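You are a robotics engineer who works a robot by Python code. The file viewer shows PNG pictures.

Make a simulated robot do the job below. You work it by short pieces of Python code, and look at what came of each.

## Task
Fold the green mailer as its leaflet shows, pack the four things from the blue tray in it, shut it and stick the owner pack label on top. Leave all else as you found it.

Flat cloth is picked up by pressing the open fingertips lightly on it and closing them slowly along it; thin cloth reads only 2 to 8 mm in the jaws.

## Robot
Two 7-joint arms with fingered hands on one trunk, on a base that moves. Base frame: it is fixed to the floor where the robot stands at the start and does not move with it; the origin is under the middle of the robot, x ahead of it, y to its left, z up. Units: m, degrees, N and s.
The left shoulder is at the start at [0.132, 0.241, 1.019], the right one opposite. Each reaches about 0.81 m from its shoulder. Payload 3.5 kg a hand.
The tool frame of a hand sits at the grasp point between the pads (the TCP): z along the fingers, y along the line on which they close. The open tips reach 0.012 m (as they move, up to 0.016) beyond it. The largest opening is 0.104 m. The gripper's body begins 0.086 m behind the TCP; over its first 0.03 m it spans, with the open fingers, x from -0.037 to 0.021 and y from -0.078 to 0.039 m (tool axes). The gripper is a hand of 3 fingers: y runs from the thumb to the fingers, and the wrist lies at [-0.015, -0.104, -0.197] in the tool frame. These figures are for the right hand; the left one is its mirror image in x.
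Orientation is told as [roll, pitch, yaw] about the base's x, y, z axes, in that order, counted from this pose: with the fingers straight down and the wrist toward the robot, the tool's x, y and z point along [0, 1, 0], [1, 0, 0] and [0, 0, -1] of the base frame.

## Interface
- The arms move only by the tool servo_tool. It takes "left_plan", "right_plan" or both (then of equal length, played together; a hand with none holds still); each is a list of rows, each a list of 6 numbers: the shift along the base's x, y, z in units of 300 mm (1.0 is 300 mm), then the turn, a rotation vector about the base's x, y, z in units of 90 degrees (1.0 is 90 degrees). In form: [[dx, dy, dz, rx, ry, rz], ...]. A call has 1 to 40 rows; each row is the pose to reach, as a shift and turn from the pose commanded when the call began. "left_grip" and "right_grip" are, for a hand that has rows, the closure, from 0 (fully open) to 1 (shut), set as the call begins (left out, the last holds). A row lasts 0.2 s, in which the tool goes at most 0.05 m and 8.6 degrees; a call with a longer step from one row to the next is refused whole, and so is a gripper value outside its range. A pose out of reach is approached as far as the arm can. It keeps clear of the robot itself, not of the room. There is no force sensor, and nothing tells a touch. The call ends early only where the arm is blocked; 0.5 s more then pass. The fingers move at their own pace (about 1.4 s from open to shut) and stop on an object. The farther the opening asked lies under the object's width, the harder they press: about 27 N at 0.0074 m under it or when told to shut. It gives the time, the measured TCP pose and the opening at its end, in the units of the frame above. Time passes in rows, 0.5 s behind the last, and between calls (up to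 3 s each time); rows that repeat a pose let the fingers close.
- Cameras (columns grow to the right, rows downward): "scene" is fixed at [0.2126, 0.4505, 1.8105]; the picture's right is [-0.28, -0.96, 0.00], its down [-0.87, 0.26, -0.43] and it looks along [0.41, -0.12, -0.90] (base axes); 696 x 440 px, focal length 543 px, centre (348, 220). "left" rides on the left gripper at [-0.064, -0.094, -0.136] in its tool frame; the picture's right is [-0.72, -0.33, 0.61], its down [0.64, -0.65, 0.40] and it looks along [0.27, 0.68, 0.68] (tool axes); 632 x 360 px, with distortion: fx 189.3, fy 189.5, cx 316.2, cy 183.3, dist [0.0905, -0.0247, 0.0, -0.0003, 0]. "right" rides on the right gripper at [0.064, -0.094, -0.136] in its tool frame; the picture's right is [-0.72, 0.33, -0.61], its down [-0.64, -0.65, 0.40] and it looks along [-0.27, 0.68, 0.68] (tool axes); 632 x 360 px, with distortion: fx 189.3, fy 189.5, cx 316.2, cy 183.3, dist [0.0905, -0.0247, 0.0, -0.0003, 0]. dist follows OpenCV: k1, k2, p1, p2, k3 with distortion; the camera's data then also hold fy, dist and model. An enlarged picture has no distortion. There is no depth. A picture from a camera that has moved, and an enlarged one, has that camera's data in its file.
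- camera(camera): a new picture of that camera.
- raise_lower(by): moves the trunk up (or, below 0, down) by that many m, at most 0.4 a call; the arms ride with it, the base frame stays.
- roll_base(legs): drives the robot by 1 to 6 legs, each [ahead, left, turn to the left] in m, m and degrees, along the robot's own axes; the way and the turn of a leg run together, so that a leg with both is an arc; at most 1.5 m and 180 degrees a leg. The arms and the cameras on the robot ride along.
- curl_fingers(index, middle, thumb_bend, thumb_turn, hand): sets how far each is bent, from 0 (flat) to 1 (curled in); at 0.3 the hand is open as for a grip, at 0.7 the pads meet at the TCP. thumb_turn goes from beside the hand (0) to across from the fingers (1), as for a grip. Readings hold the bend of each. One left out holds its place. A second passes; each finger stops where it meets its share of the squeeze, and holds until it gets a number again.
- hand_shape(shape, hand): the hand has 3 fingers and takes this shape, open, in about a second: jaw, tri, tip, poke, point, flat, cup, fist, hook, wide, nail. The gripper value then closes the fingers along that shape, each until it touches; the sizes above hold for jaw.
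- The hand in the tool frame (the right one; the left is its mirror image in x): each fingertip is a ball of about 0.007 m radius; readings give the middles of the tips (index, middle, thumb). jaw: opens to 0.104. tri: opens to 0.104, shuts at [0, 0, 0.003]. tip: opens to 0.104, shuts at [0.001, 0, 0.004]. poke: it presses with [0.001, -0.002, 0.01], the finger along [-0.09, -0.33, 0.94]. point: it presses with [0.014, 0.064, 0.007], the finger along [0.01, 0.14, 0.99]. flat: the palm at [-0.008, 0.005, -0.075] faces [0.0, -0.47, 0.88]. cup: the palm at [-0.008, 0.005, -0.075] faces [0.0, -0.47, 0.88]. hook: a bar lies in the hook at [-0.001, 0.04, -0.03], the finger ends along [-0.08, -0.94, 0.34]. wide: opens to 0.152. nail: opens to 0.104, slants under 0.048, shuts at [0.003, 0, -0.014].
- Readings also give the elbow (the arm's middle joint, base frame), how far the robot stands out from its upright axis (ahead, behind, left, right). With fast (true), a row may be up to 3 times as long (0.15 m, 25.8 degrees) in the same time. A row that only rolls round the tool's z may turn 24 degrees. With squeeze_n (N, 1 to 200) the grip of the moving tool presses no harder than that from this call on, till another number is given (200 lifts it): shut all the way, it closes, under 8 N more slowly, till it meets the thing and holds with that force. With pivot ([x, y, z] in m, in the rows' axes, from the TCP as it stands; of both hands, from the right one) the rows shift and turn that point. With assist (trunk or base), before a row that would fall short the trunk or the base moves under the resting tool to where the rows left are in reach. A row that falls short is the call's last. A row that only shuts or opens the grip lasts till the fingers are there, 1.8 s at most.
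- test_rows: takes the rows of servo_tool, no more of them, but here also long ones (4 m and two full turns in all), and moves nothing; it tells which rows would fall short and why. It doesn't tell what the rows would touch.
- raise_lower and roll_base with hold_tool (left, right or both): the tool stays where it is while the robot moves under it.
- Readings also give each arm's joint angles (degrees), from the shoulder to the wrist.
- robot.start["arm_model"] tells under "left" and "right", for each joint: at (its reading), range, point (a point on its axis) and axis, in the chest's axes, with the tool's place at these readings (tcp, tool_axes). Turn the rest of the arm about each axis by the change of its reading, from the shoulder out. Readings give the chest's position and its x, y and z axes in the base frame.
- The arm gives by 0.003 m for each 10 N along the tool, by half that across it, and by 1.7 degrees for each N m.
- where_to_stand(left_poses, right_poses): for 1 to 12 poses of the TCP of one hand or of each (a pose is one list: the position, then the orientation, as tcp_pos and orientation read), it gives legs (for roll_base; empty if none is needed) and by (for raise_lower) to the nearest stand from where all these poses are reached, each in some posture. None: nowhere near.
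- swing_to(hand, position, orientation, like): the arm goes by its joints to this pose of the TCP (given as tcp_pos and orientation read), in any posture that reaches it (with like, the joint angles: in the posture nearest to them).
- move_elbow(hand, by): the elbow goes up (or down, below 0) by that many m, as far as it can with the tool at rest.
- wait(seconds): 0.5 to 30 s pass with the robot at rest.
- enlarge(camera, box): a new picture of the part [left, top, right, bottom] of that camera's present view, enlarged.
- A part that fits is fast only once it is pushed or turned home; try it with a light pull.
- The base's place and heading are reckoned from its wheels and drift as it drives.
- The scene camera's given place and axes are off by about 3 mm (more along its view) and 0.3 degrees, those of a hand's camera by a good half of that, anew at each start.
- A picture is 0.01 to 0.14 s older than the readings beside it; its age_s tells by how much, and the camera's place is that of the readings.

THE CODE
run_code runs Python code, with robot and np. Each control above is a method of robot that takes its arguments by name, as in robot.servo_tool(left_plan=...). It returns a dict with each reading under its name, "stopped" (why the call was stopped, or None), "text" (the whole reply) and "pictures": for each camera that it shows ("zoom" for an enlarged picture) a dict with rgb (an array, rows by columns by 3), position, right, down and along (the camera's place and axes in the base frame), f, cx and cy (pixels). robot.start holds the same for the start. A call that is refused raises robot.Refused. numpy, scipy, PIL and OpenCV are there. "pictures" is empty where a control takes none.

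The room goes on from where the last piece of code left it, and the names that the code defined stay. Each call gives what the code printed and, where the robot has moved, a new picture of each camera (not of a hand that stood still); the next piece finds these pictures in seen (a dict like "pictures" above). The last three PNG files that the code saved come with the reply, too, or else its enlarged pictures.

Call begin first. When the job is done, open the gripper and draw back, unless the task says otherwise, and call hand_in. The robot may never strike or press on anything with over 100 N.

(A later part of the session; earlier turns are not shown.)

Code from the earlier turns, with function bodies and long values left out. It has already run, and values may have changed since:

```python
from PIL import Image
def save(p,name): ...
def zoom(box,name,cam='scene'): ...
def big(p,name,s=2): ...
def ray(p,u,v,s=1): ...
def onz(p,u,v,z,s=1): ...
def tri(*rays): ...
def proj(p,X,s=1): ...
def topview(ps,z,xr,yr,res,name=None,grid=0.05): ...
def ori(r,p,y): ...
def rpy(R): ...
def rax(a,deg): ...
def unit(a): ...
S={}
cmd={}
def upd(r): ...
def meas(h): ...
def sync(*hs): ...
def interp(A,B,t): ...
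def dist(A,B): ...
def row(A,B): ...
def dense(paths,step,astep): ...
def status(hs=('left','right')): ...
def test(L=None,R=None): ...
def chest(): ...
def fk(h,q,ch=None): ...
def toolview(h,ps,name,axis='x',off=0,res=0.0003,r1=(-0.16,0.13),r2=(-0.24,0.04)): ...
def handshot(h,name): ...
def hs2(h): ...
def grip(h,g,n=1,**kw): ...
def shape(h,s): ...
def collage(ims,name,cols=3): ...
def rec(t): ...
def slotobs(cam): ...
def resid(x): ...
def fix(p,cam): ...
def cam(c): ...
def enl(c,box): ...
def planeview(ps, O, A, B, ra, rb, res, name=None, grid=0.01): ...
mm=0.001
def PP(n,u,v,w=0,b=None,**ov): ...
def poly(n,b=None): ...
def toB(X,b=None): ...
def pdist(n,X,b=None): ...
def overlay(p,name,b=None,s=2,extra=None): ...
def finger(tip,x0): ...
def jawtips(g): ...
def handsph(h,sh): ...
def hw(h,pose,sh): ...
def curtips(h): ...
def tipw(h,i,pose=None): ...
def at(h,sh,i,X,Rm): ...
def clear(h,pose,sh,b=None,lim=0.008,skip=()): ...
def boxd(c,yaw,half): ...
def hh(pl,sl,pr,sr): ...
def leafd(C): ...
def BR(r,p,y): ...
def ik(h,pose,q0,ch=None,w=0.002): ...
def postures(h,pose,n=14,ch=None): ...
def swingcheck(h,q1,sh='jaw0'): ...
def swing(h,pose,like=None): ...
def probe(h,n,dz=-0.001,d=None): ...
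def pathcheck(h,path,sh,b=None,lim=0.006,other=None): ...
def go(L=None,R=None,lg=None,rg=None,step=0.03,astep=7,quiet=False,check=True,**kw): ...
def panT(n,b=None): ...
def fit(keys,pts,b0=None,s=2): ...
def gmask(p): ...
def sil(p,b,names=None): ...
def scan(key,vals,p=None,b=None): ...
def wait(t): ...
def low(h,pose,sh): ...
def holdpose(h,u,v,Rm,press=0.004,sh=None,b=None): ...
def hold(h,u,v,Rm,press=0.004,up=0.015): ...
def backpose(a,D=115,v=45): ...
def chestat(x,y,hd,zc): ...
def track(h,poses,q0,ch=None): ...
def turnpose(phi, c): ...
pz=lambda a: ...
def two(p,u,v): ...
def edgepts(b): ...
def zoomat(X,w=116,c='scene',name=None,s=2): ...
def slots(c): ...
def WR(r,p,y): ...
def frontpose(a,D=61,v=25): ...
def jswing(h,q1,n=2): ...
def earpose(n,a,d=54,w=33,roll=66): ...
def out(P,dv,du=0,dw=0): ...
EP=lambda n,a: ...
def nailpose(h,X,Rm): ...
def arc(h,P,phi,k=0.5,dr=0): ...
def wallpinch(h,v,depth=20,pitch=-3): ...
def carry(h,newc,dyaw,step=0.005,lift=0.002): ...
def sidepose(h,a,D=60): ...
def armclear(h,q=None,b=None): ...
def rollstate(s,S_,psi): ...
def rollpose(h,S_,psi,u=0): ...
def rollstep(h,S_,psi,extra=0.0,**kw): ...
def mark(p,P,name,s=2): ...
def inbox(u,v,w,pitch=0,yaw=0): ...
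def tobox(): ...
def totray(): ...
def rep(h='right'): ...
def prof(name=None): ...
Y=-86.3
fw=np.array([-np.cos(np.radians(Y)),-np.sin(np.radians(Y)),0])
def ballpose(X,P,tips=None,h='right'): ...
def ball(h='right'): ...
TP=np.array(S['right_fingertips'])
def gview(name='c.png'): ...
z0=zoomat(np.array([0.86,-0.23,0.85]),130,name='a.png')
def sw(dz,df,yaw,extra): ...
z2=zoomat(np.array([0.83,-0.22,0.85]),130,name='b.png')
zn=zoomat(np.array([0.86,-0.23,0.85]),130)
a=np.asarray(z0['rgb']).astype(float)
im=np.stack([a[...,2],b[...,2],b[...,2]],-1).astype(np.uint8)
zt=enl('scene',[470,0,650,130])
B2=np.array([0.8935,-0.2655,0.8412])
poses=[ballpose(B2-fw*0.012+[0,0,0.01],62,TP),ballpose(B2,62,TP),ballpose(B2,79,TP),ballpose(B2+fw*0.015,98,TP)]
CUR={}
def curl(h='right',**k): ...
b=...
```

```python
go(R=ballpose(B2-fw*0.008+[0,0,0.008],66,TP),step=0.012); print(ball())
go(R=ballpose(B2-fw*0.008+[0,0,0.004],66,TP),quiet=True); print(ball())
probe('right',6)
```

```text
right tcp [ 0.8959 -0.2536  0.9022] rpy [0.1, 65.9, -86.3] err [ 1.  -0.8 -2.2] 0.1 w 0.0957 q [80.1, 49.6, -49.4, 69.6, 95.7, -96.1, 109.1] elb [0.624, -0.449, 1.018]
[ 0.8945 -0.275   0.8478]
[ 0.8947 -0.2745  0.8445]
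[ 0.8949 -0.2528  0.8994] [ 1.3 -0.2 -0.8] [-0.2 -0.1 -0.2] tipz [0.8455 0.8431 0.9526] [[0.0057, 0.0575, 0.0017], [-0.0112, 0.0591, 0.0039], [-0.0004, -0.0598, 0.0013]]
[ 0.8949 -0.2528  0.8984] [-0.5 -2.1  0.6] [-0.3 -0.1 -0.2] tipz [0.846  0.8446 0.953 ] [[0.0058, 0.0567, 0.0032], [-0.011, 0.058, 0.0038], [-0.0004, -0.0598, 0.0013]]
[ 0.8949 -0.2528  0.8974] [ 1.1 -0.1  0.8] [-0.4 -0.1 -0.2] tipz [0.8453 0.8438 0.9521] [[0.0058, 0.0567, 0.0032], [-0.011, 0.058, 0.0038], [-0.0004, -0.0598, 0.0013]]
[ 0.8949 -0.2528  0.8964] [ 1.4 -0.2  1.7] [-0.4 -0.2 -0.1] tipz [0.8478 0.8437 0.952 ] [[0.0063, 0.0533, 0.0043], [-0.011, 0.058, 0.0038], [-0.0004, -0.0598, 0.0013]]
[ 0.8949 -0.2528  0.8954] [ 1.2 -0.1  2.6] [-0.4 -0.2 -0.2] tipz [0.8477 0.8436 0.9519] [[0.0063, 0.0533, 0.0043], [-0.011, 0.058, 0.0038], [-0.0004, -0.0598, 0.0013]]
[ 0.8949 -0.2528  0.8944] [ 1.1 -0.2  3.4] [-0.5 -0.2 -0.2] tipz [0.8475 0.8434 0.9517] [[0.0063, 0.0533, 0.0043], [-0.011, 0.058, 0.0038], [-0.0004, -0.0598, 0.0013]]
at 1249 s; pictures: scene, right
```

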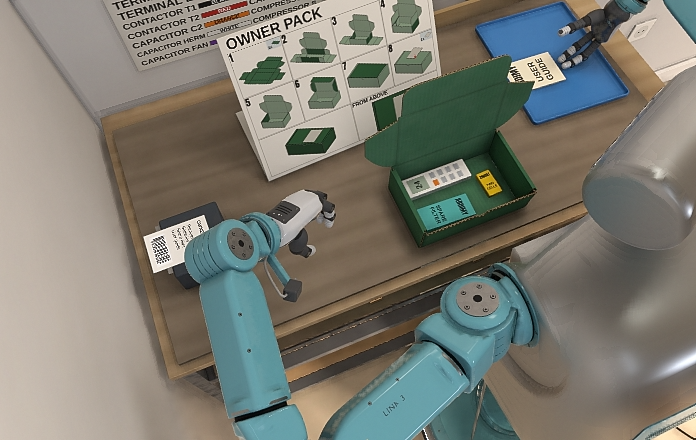

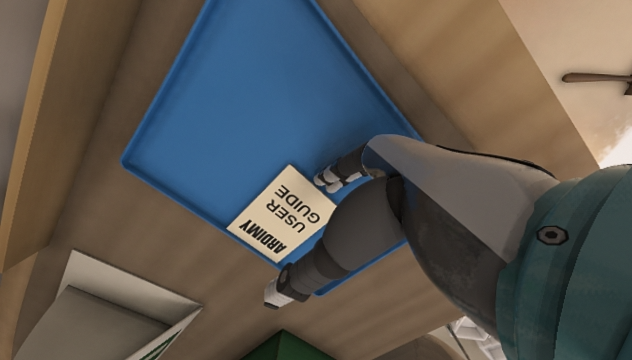

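```python
z1=zoomat(np.array([0.89,-0.25,0.85]),116,name='a.png')
go(R=(cmd['right'][0]+[0,0,0.003],cmd['right'][1]),quiet=True); rep()
go(R=(cmd['right'][0]+fw*0.012,cmd['right'][1]),step=0.003,quiet=True); print(ball()); rep()
z2=zoomat(np.array([0.89,-0.25,0.85]),116,name='b.png')
q2=enl('right',[270,140,380,210]); big(q2,'c.png',2)
```

```text
0.0971 [0.32, 0.29, 0.34, 0.97] [[0.006, 0.0553, 0.0043], [-0.0103, 0.0599, 0.0037], [-0.0004, -0.0598, 0.0013]] [0.8469 0.843  0.9531] [ 1.5 -0.3  1.7]
[ 0.894  -0.265   0.8452]
0.097 [0.32, 0.29, 0.34, 0.97] [[0.006, 0.0553, 0.0043], [-0.011, 0.0602, 0.0022], [-0.0004, -0.0598, 0.0013]] [0.847  0.8434 0.9527] [ 0.9 -2.8  1.6]
at 1257 s; pictures: scene, right, a.png, b.png, c.png
```

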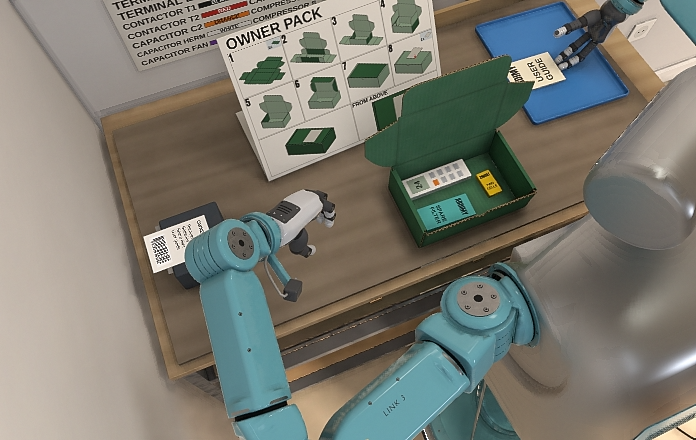

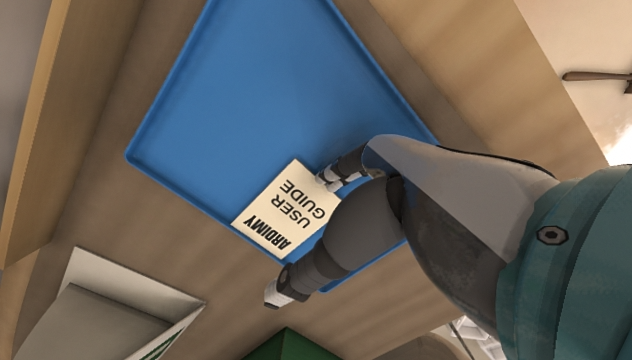

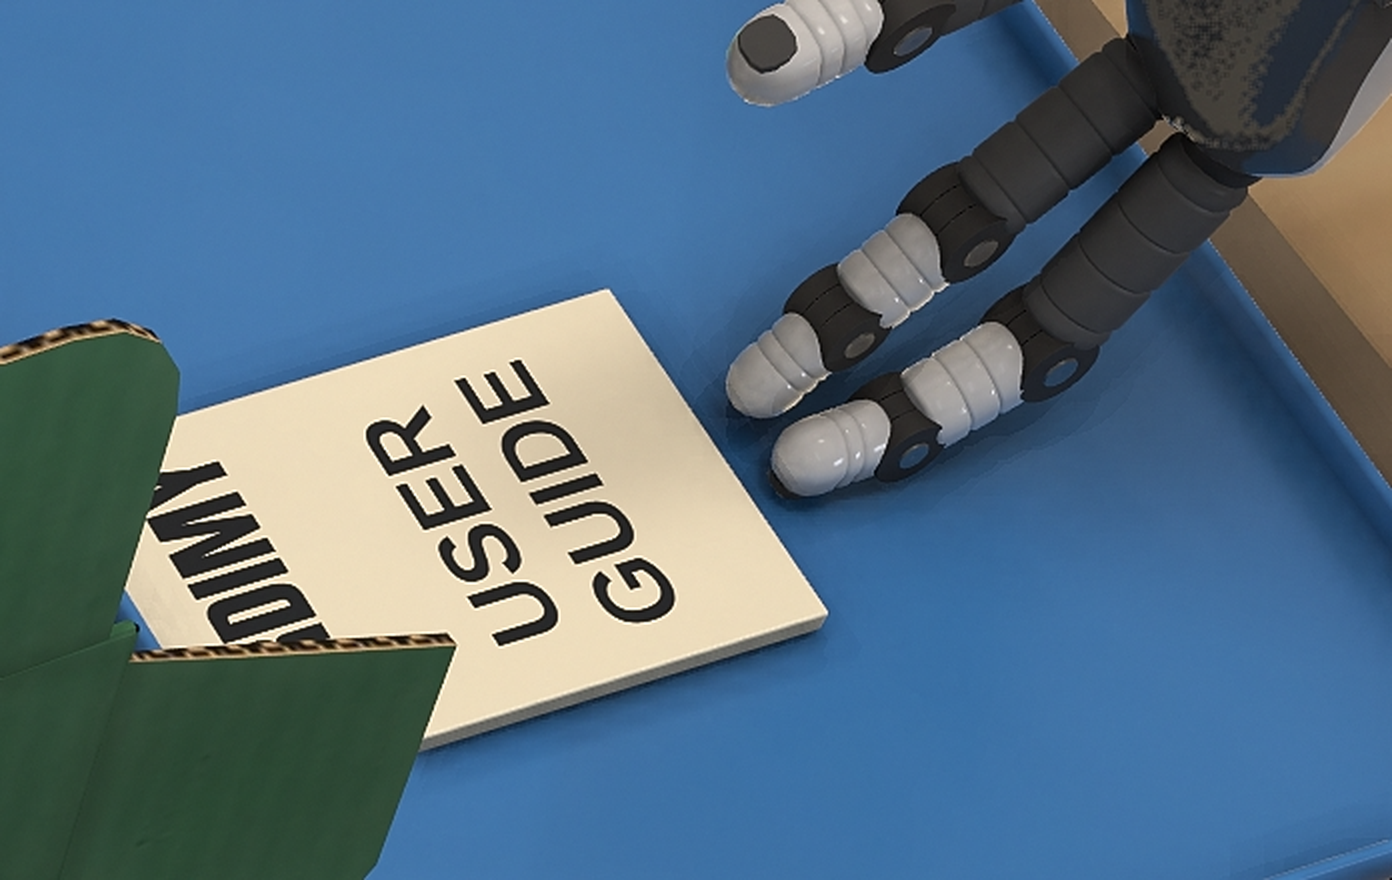

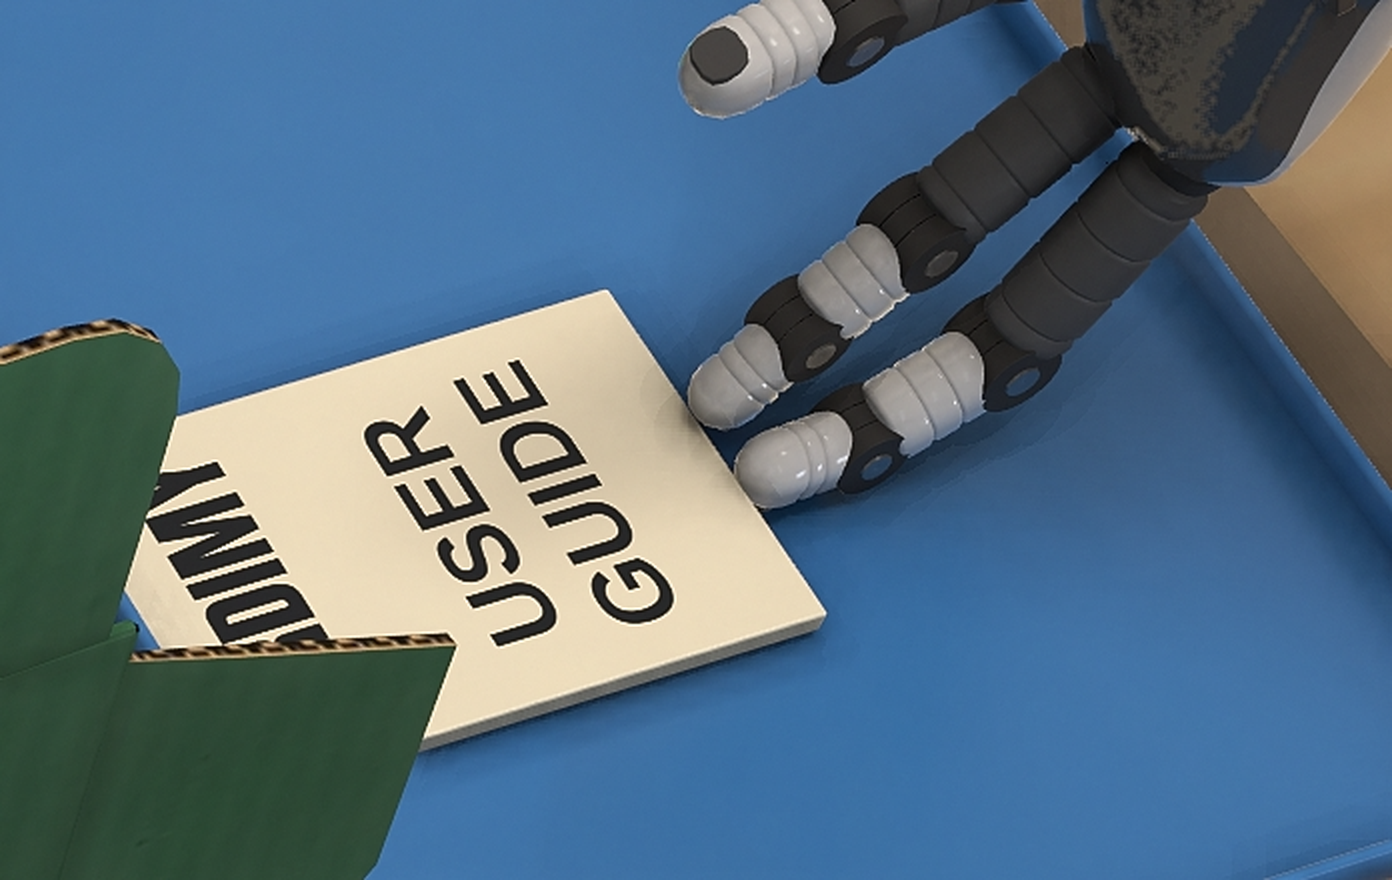

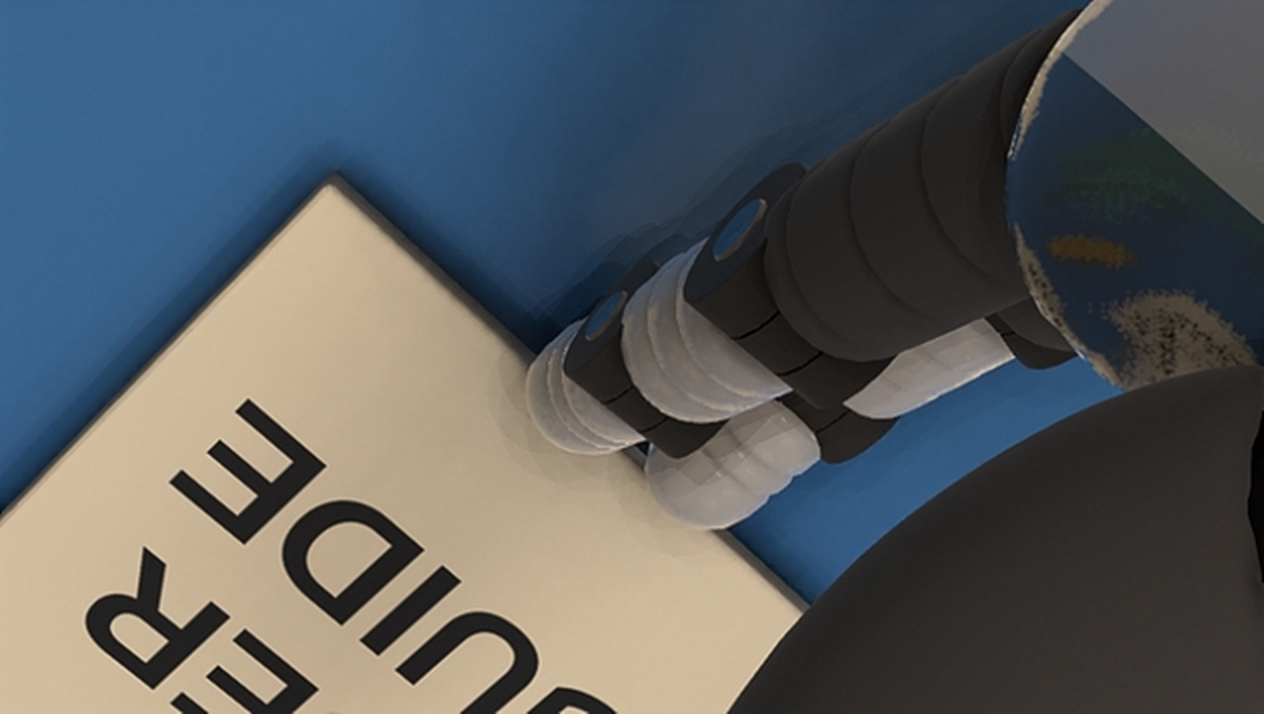

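```python
curl(index=0.28); rep()
B1=cmd['right'][0]+cmd['right'][1]@((TP[0]+TP[1])/2); print(B1)
go(R=[ballpose(B1+fw*0.0008,70,TP),ballpose(B1+fw*0.001+[0,0,0.0005],77,TP)],astep=8,check=False,quiet=True); print(ball()); rep()
z2=zoomat(np.array([0.89,-0.25,0.85]),116,name='a.png')
curl(middle=0.38); rep()
z2=zoomat(np.array([0.89,-0.25,0.85]),116,name='b.png')
q2=enl('right',[260,140,390,214]); big(q2,'c.png',2)
```

```text
0.1036 [0.3, 0.3, 0.34, 0.97] [[0.0068, 0.058, 0.0035], [-0.0108, 0.0597, 0.0042], [-0.0004, -0.0598, 0.0013]] [0.844  0.8421 0.9519] [-0.2 -3.1  0.7]
[ 0.8932 -0.2615  0.8422]
[ 0.8934 -0.2667  0.8456]
0.106 [0.29, 0.3, 0.34, 0.97] [[0.0057, 0.0608, 0.0018], [-0.012, 0.0587, 0.0044], [-0.0004, -0.0598, 0.0013]] [0.845  0.8462 0.962 ] [ 0.5 -4.3  3.5]
0.0991 [0.34, 0.43, 0.34, 0.98] [[0.0059, 0.0546, 0.004], [-0.011, 0.043, 0.0036], [-0.0004, -0.0598, 0.0013]] [0.8439 0.8552 0.9558] [ 1.5 -1.2 -2.9]
at 1262 s; pictures: scene, right, a.png, b.png, c.png
```

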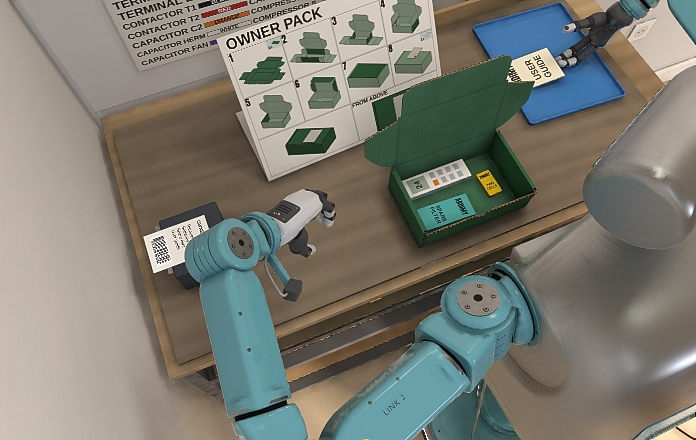

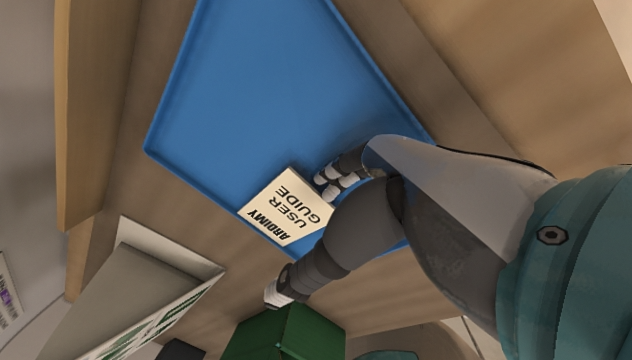

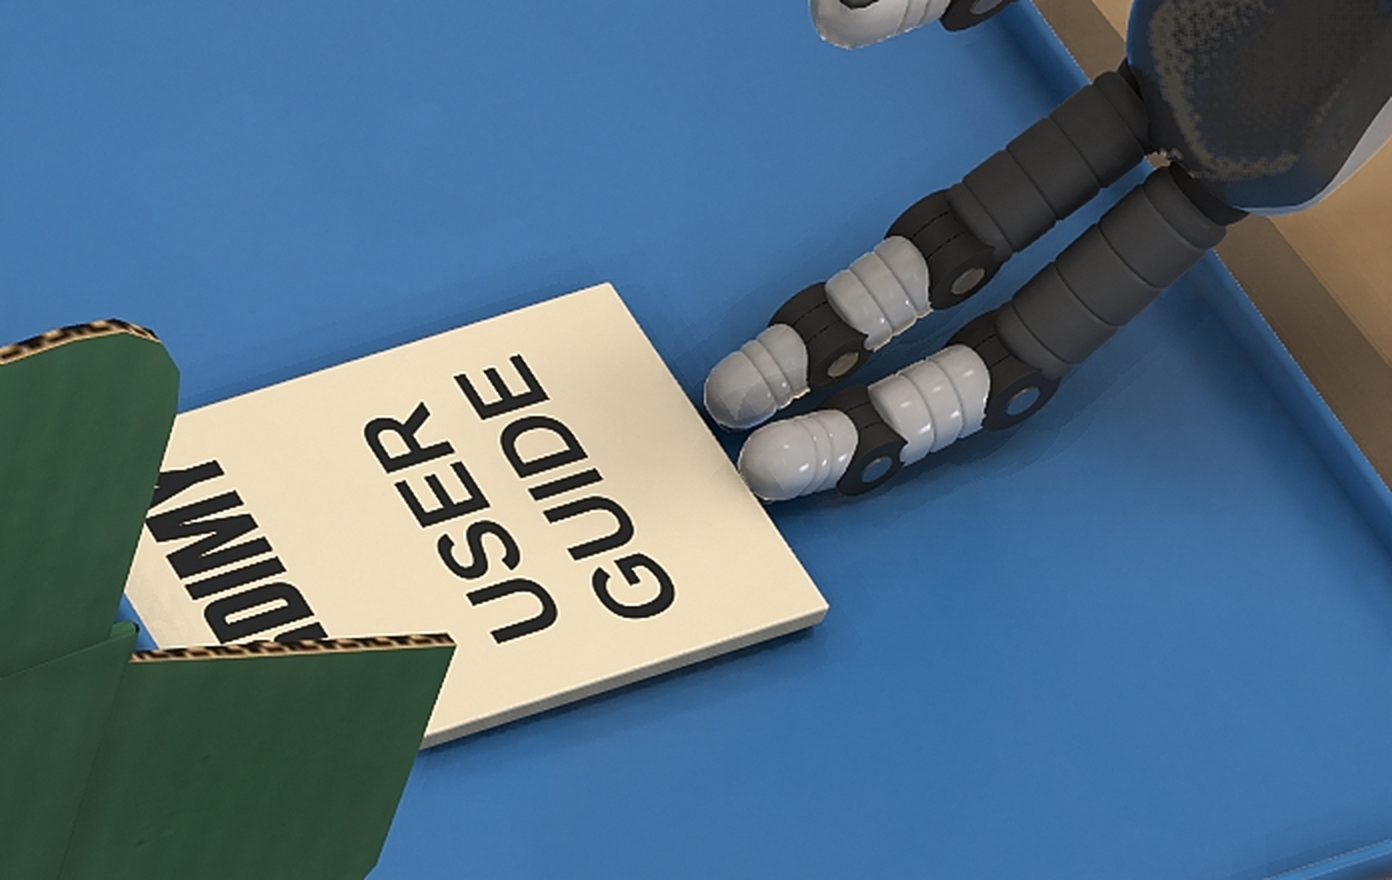

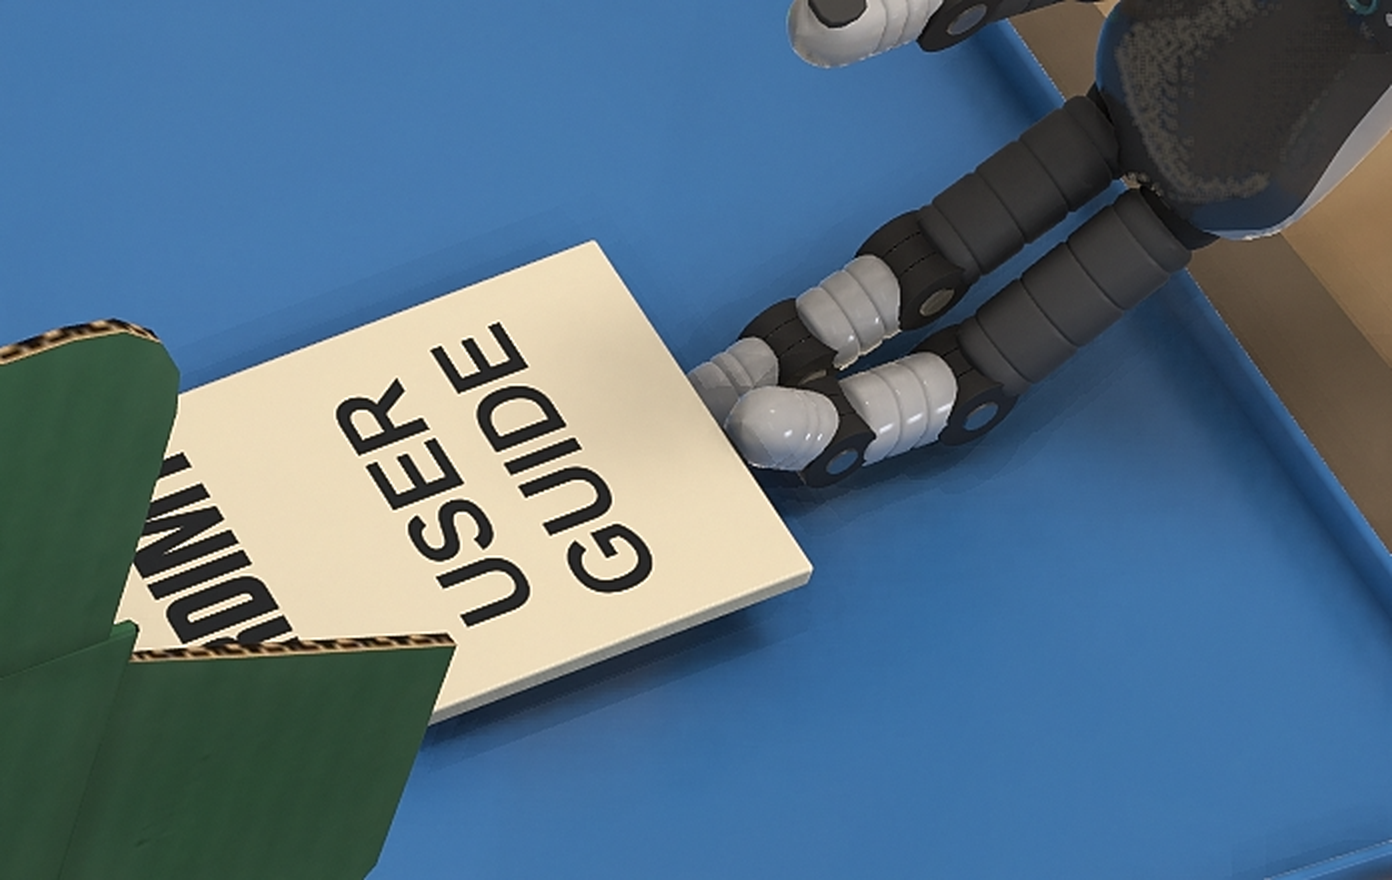

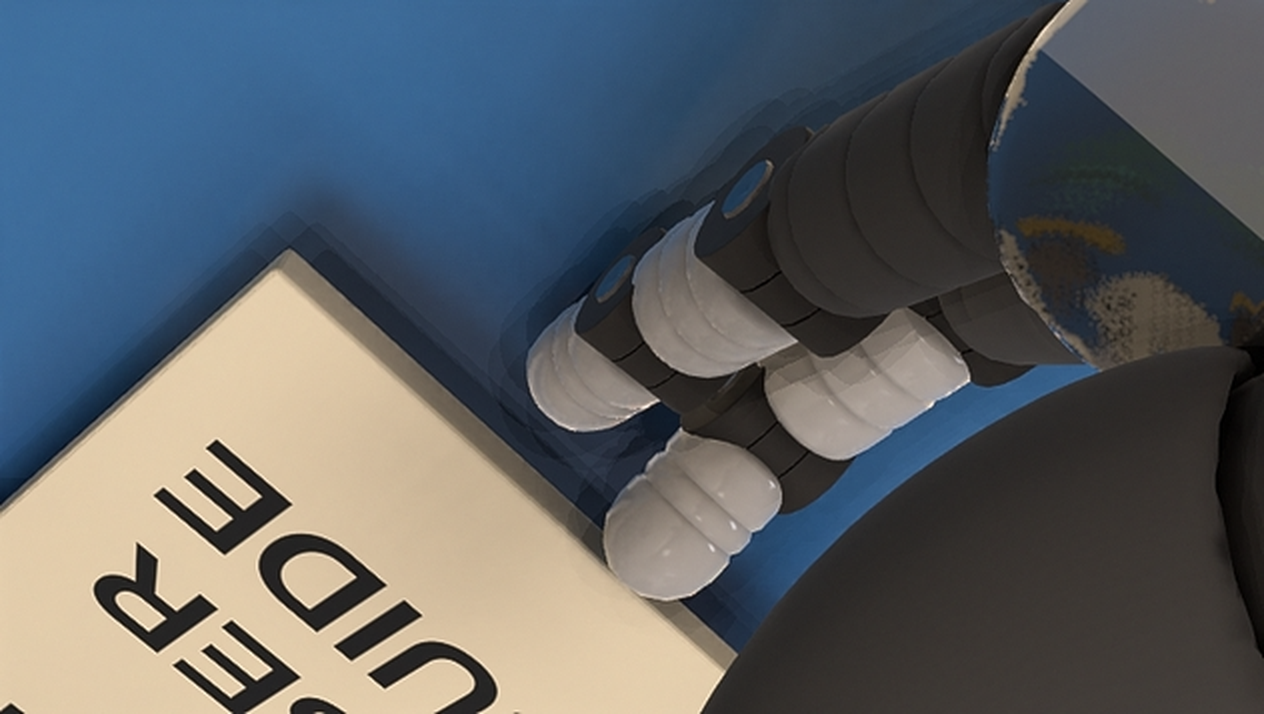

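```python
curl(middle=0.52); rep(); print(tipw('right',0),tipw('right',1))
z2=zoomat(np.array([0.89,-0.24,0.86]),116,name='a.png')
curl(middle=0.62); rep(); print(tipw('right',0),tipw('right',1))
z2=zoomat(np.array([0.89,-0.24,0.86]),116,name='b.png')
q2=enl('right',[220,140,390,237]); big(q2,'c.png',2)
```

```text
0.0979 [0.35, 0.54, 0.34, 0.98] [[0.006, 0.0531, 0.0039], [-0.0109, 0.0282, 0.0036], [-0.0004, -0.0598, 0.0013]] [0.8455 0.8698 0.9561] [ 1.6 -1.3 -2.7]
[ 0.9032 -0.2597  0.8455] [ 0.8858 -0.2555  0.8698]
0.1028 [0.3, 0.61, 0.34, 0.98] [[0.006, 0.0586, 0.0036], [-0.0107, 0.0186, 0.0055], [-0.0004, -0.0598, 0.0013]] [0.8429 0.8814 0.9588] [ 1.4 -1.1  0. ]
[ 0.9032 -0.2609  0.8429] [ 0.8856 -0.2513  0.8814]
at 1265 s; pictures: scene, right, a.png, b.png, c.png
```

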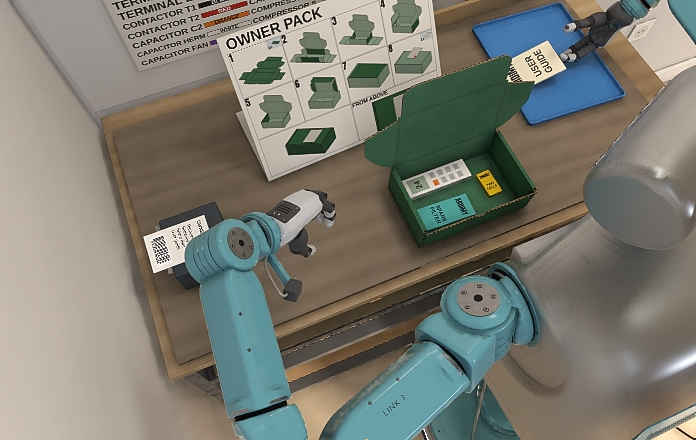

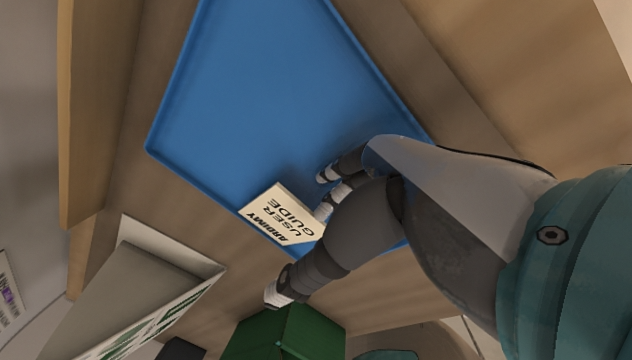

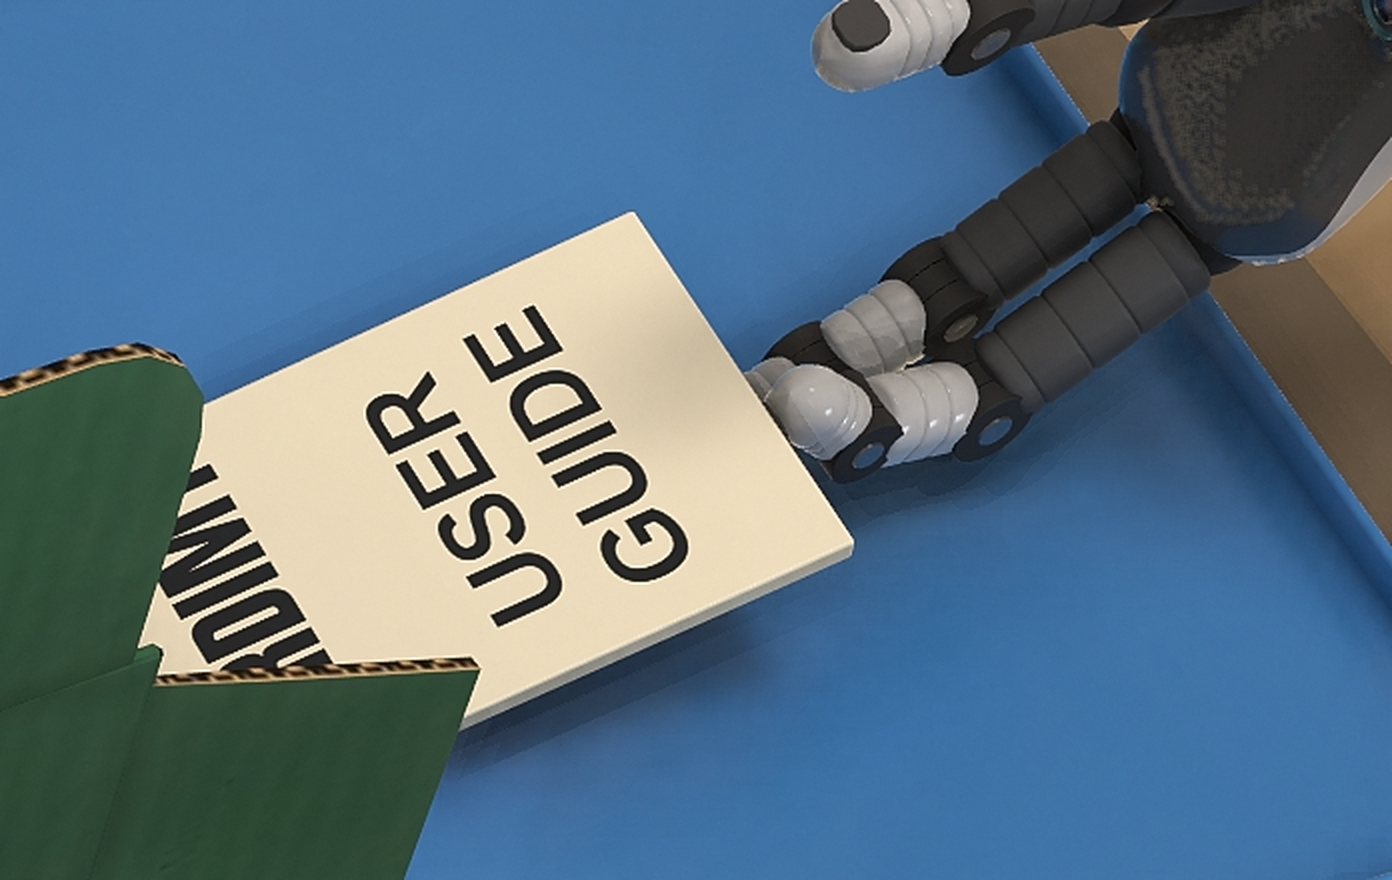

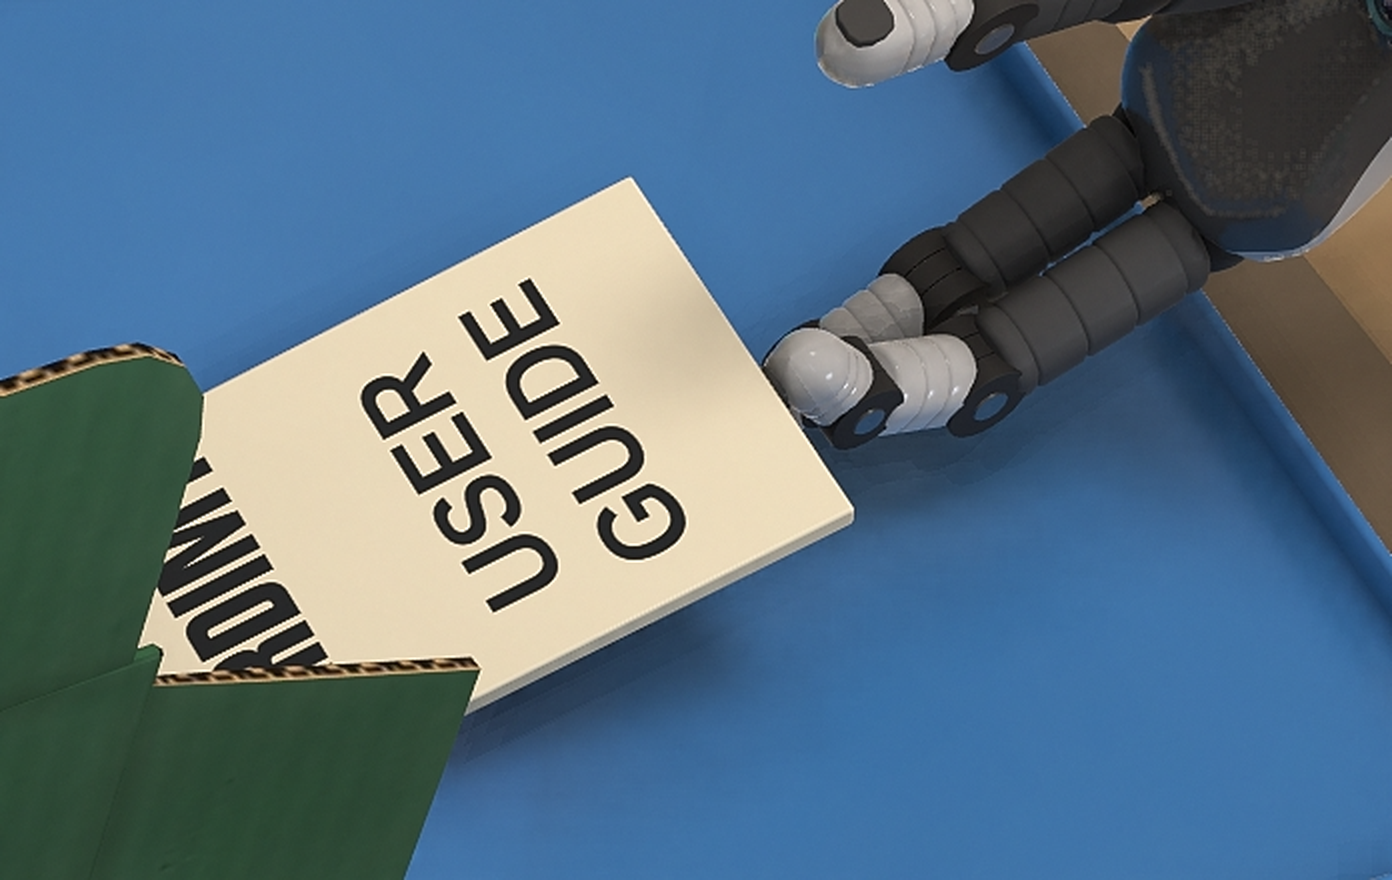

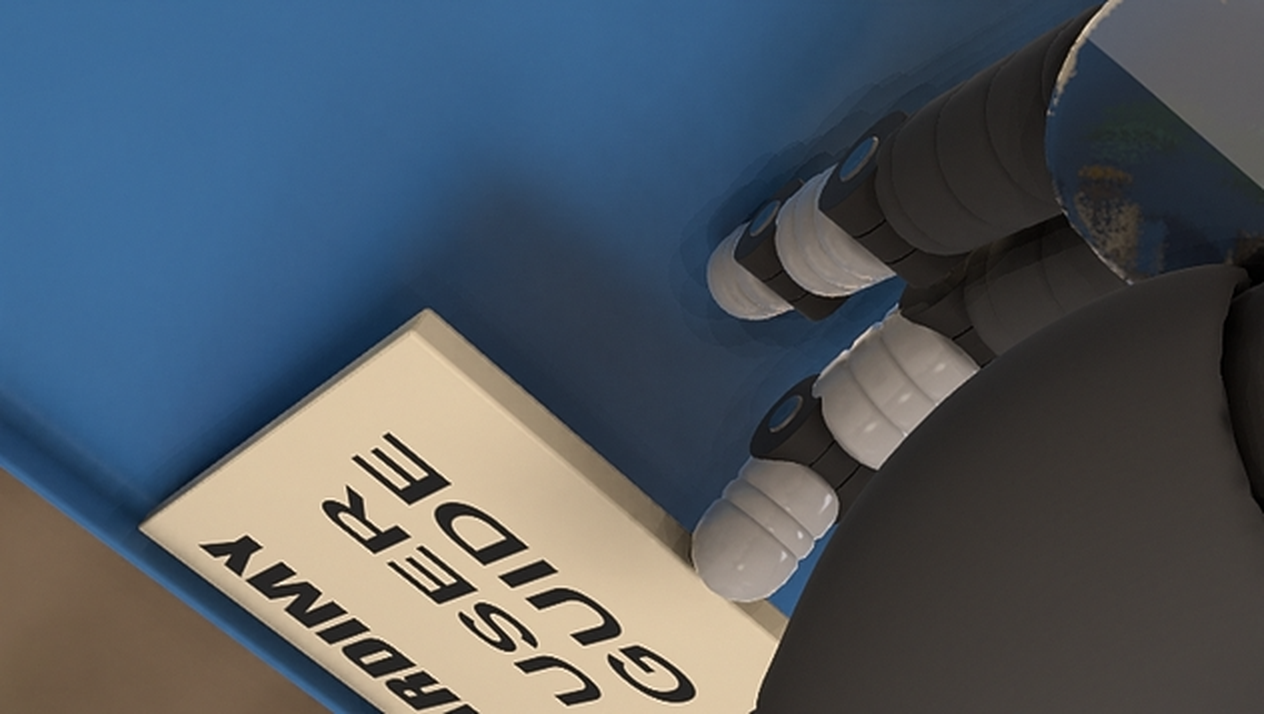

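```python
tm=np.array([-0.0107,0.019,0.0045]); M0=cmd['right'][0]+cmd['right'][1]@tm
def mp(P,df,dz,yw=0): Rm=ori(0,P,Y+yw); return (M0+fw*df*mm+[0,0,dz*mm]-Rm@tm,Rm)
path=[mp(79,1.2,1),mp(83,2.2,2.5),mp(89,3.4,4),mp(95,4.6,5.5)]
print(test(R=path+[mp(103,8,9,12)]))
go(R=path,astep=4,check=False); rep(); print(tipw('right',0),tipw('right',1))
z2=zoomat(np.array([0.89,-0.24,0.86]),116,name='b.png')
q2=enl('right',[220,140,390,237]); big(q2,'c.png',2)
```

```text
every row is in reach
right fingertips at the last pose, as now bent (base frame): [[0.898, -0.232, 0.85], [0.884, -0.243, 0.89], [0.9, -0.261, 0.965]]
right tcp [ 0.8956 -0.255   0.9061] rpy [178.6, 85.1, 92.1] err [ 0.7 -2.8  0.8] 0.3 w 0.1083 q [69.9, 47.0, -39.7, 53.8, 115.8, -94.4, 92.8] elb [0.611, -0.4426, 0.9827]
0.1083 [0.27, 0.64, 0.34, 0.98] [[0.0075, 0.0631, 0.001], [-0.0107, 0.0127, 0.0058], [-0.0004, -0.0598, 0.0013]] [0.8433 0.8939 0.9658] [ 0.7 -2.8  0.8]
[ 0.9028 -0.2482  0.8433] [ 0.8845 -0.2488  0.8939]
at 1267 s; pictures: scene, right, b.png, c.png
```

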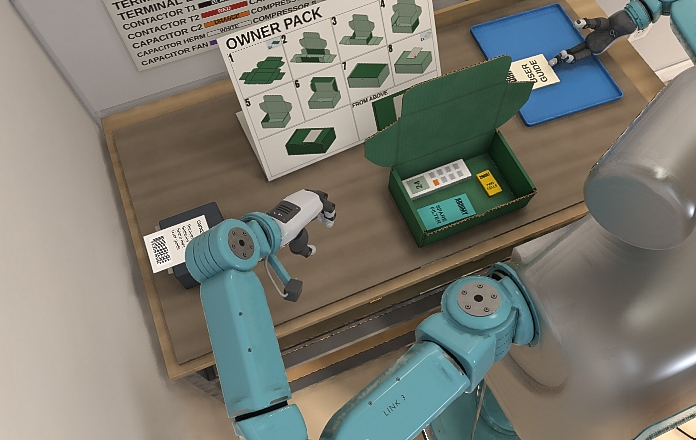

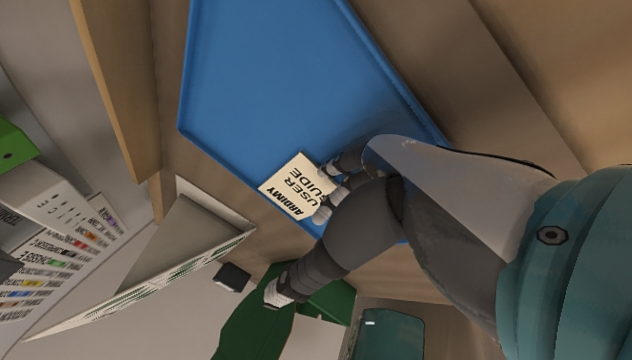

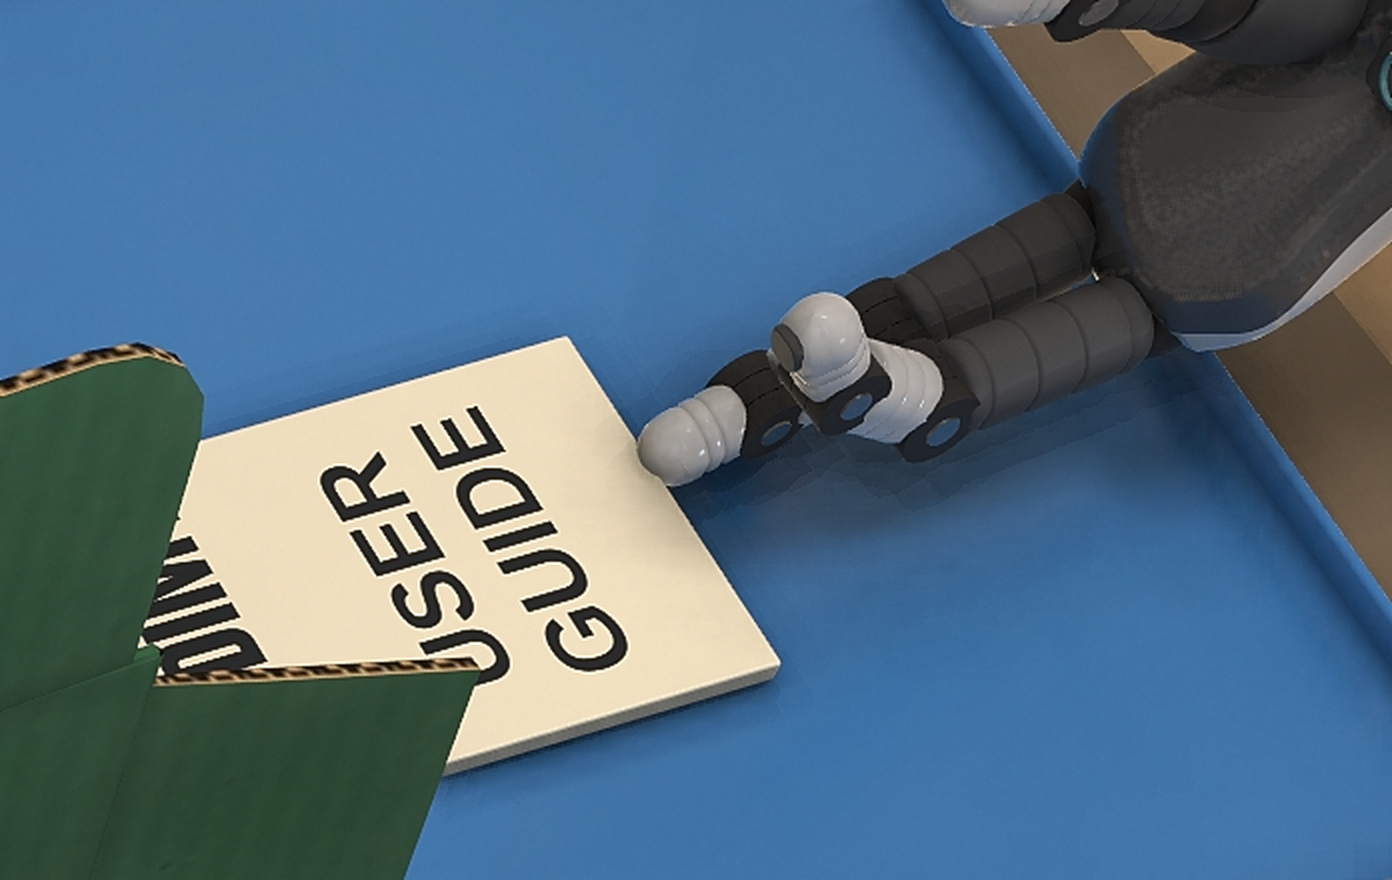

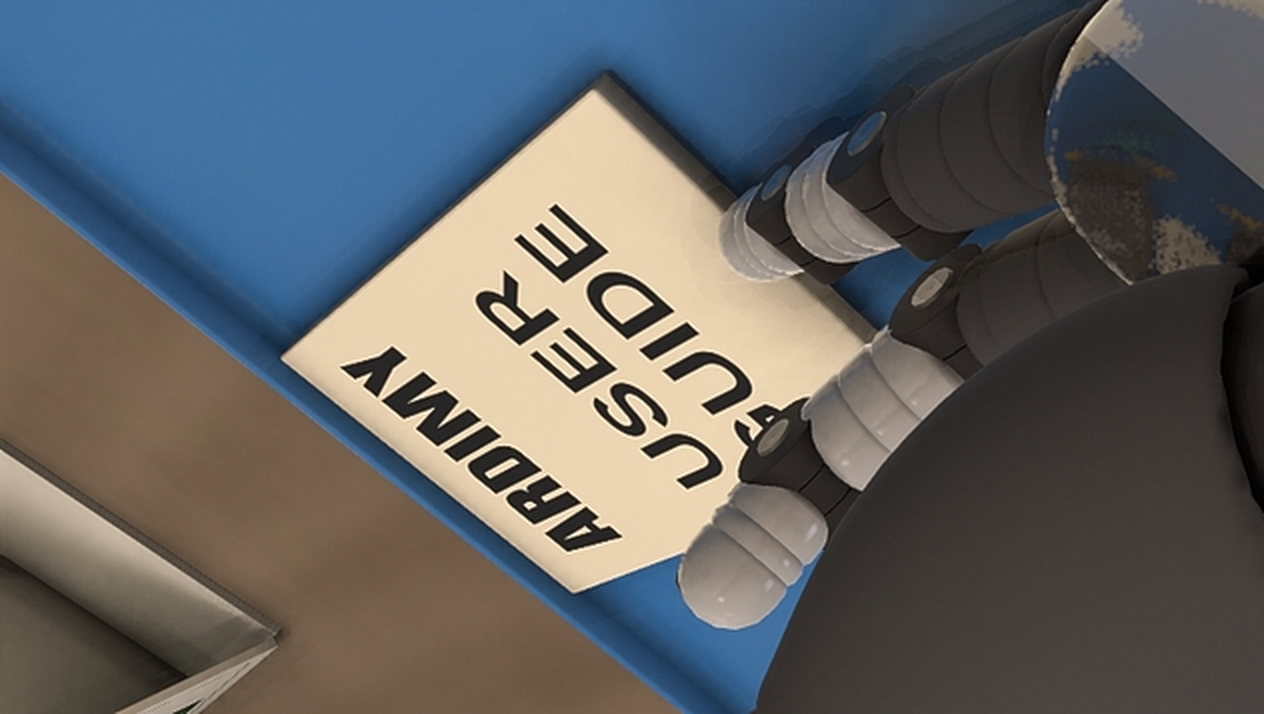

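```python
go(R=(cmd['right'][0]-fw*0.01+[0,0,0.03],cmd['right'][1]),step=0.01,quiet=True)
grip('right',0.0,n=6); rep()
go(R=ballpose(B2+[0,0,0.03],66,TP),quiet=True)
z2=zoomat(np.array([0.89,-0.24,0.86]),116,name='b.png')
print([onz(z2,u,v,0.8415,2) for u,v in [(568,337),(779,661)]])
print(onz(z1,609,289,0.8415,2),onz(z1,827,614,0.8415,2))
```

```text
0.0971 [0.3, 0.3, 0.34, 0.98] [[0.0057, 0.0589, 0.0023], [-0.011, 0.0594, 0.004], [0.0003, -0.0586, 0.0029]] [0.8753 0.875  0.9924] [ 0.8 -0.6 -1.5]
[array([ 0.9351, -0.2412,  0.8415]), array([ 0.8513, -0.2449,  0.8415])]
[ 0.937  -0.2559  0.8415] [ 0.8524 -0.2604  0.8415]
at 1272 s; pictures: scene, right, b.png
```

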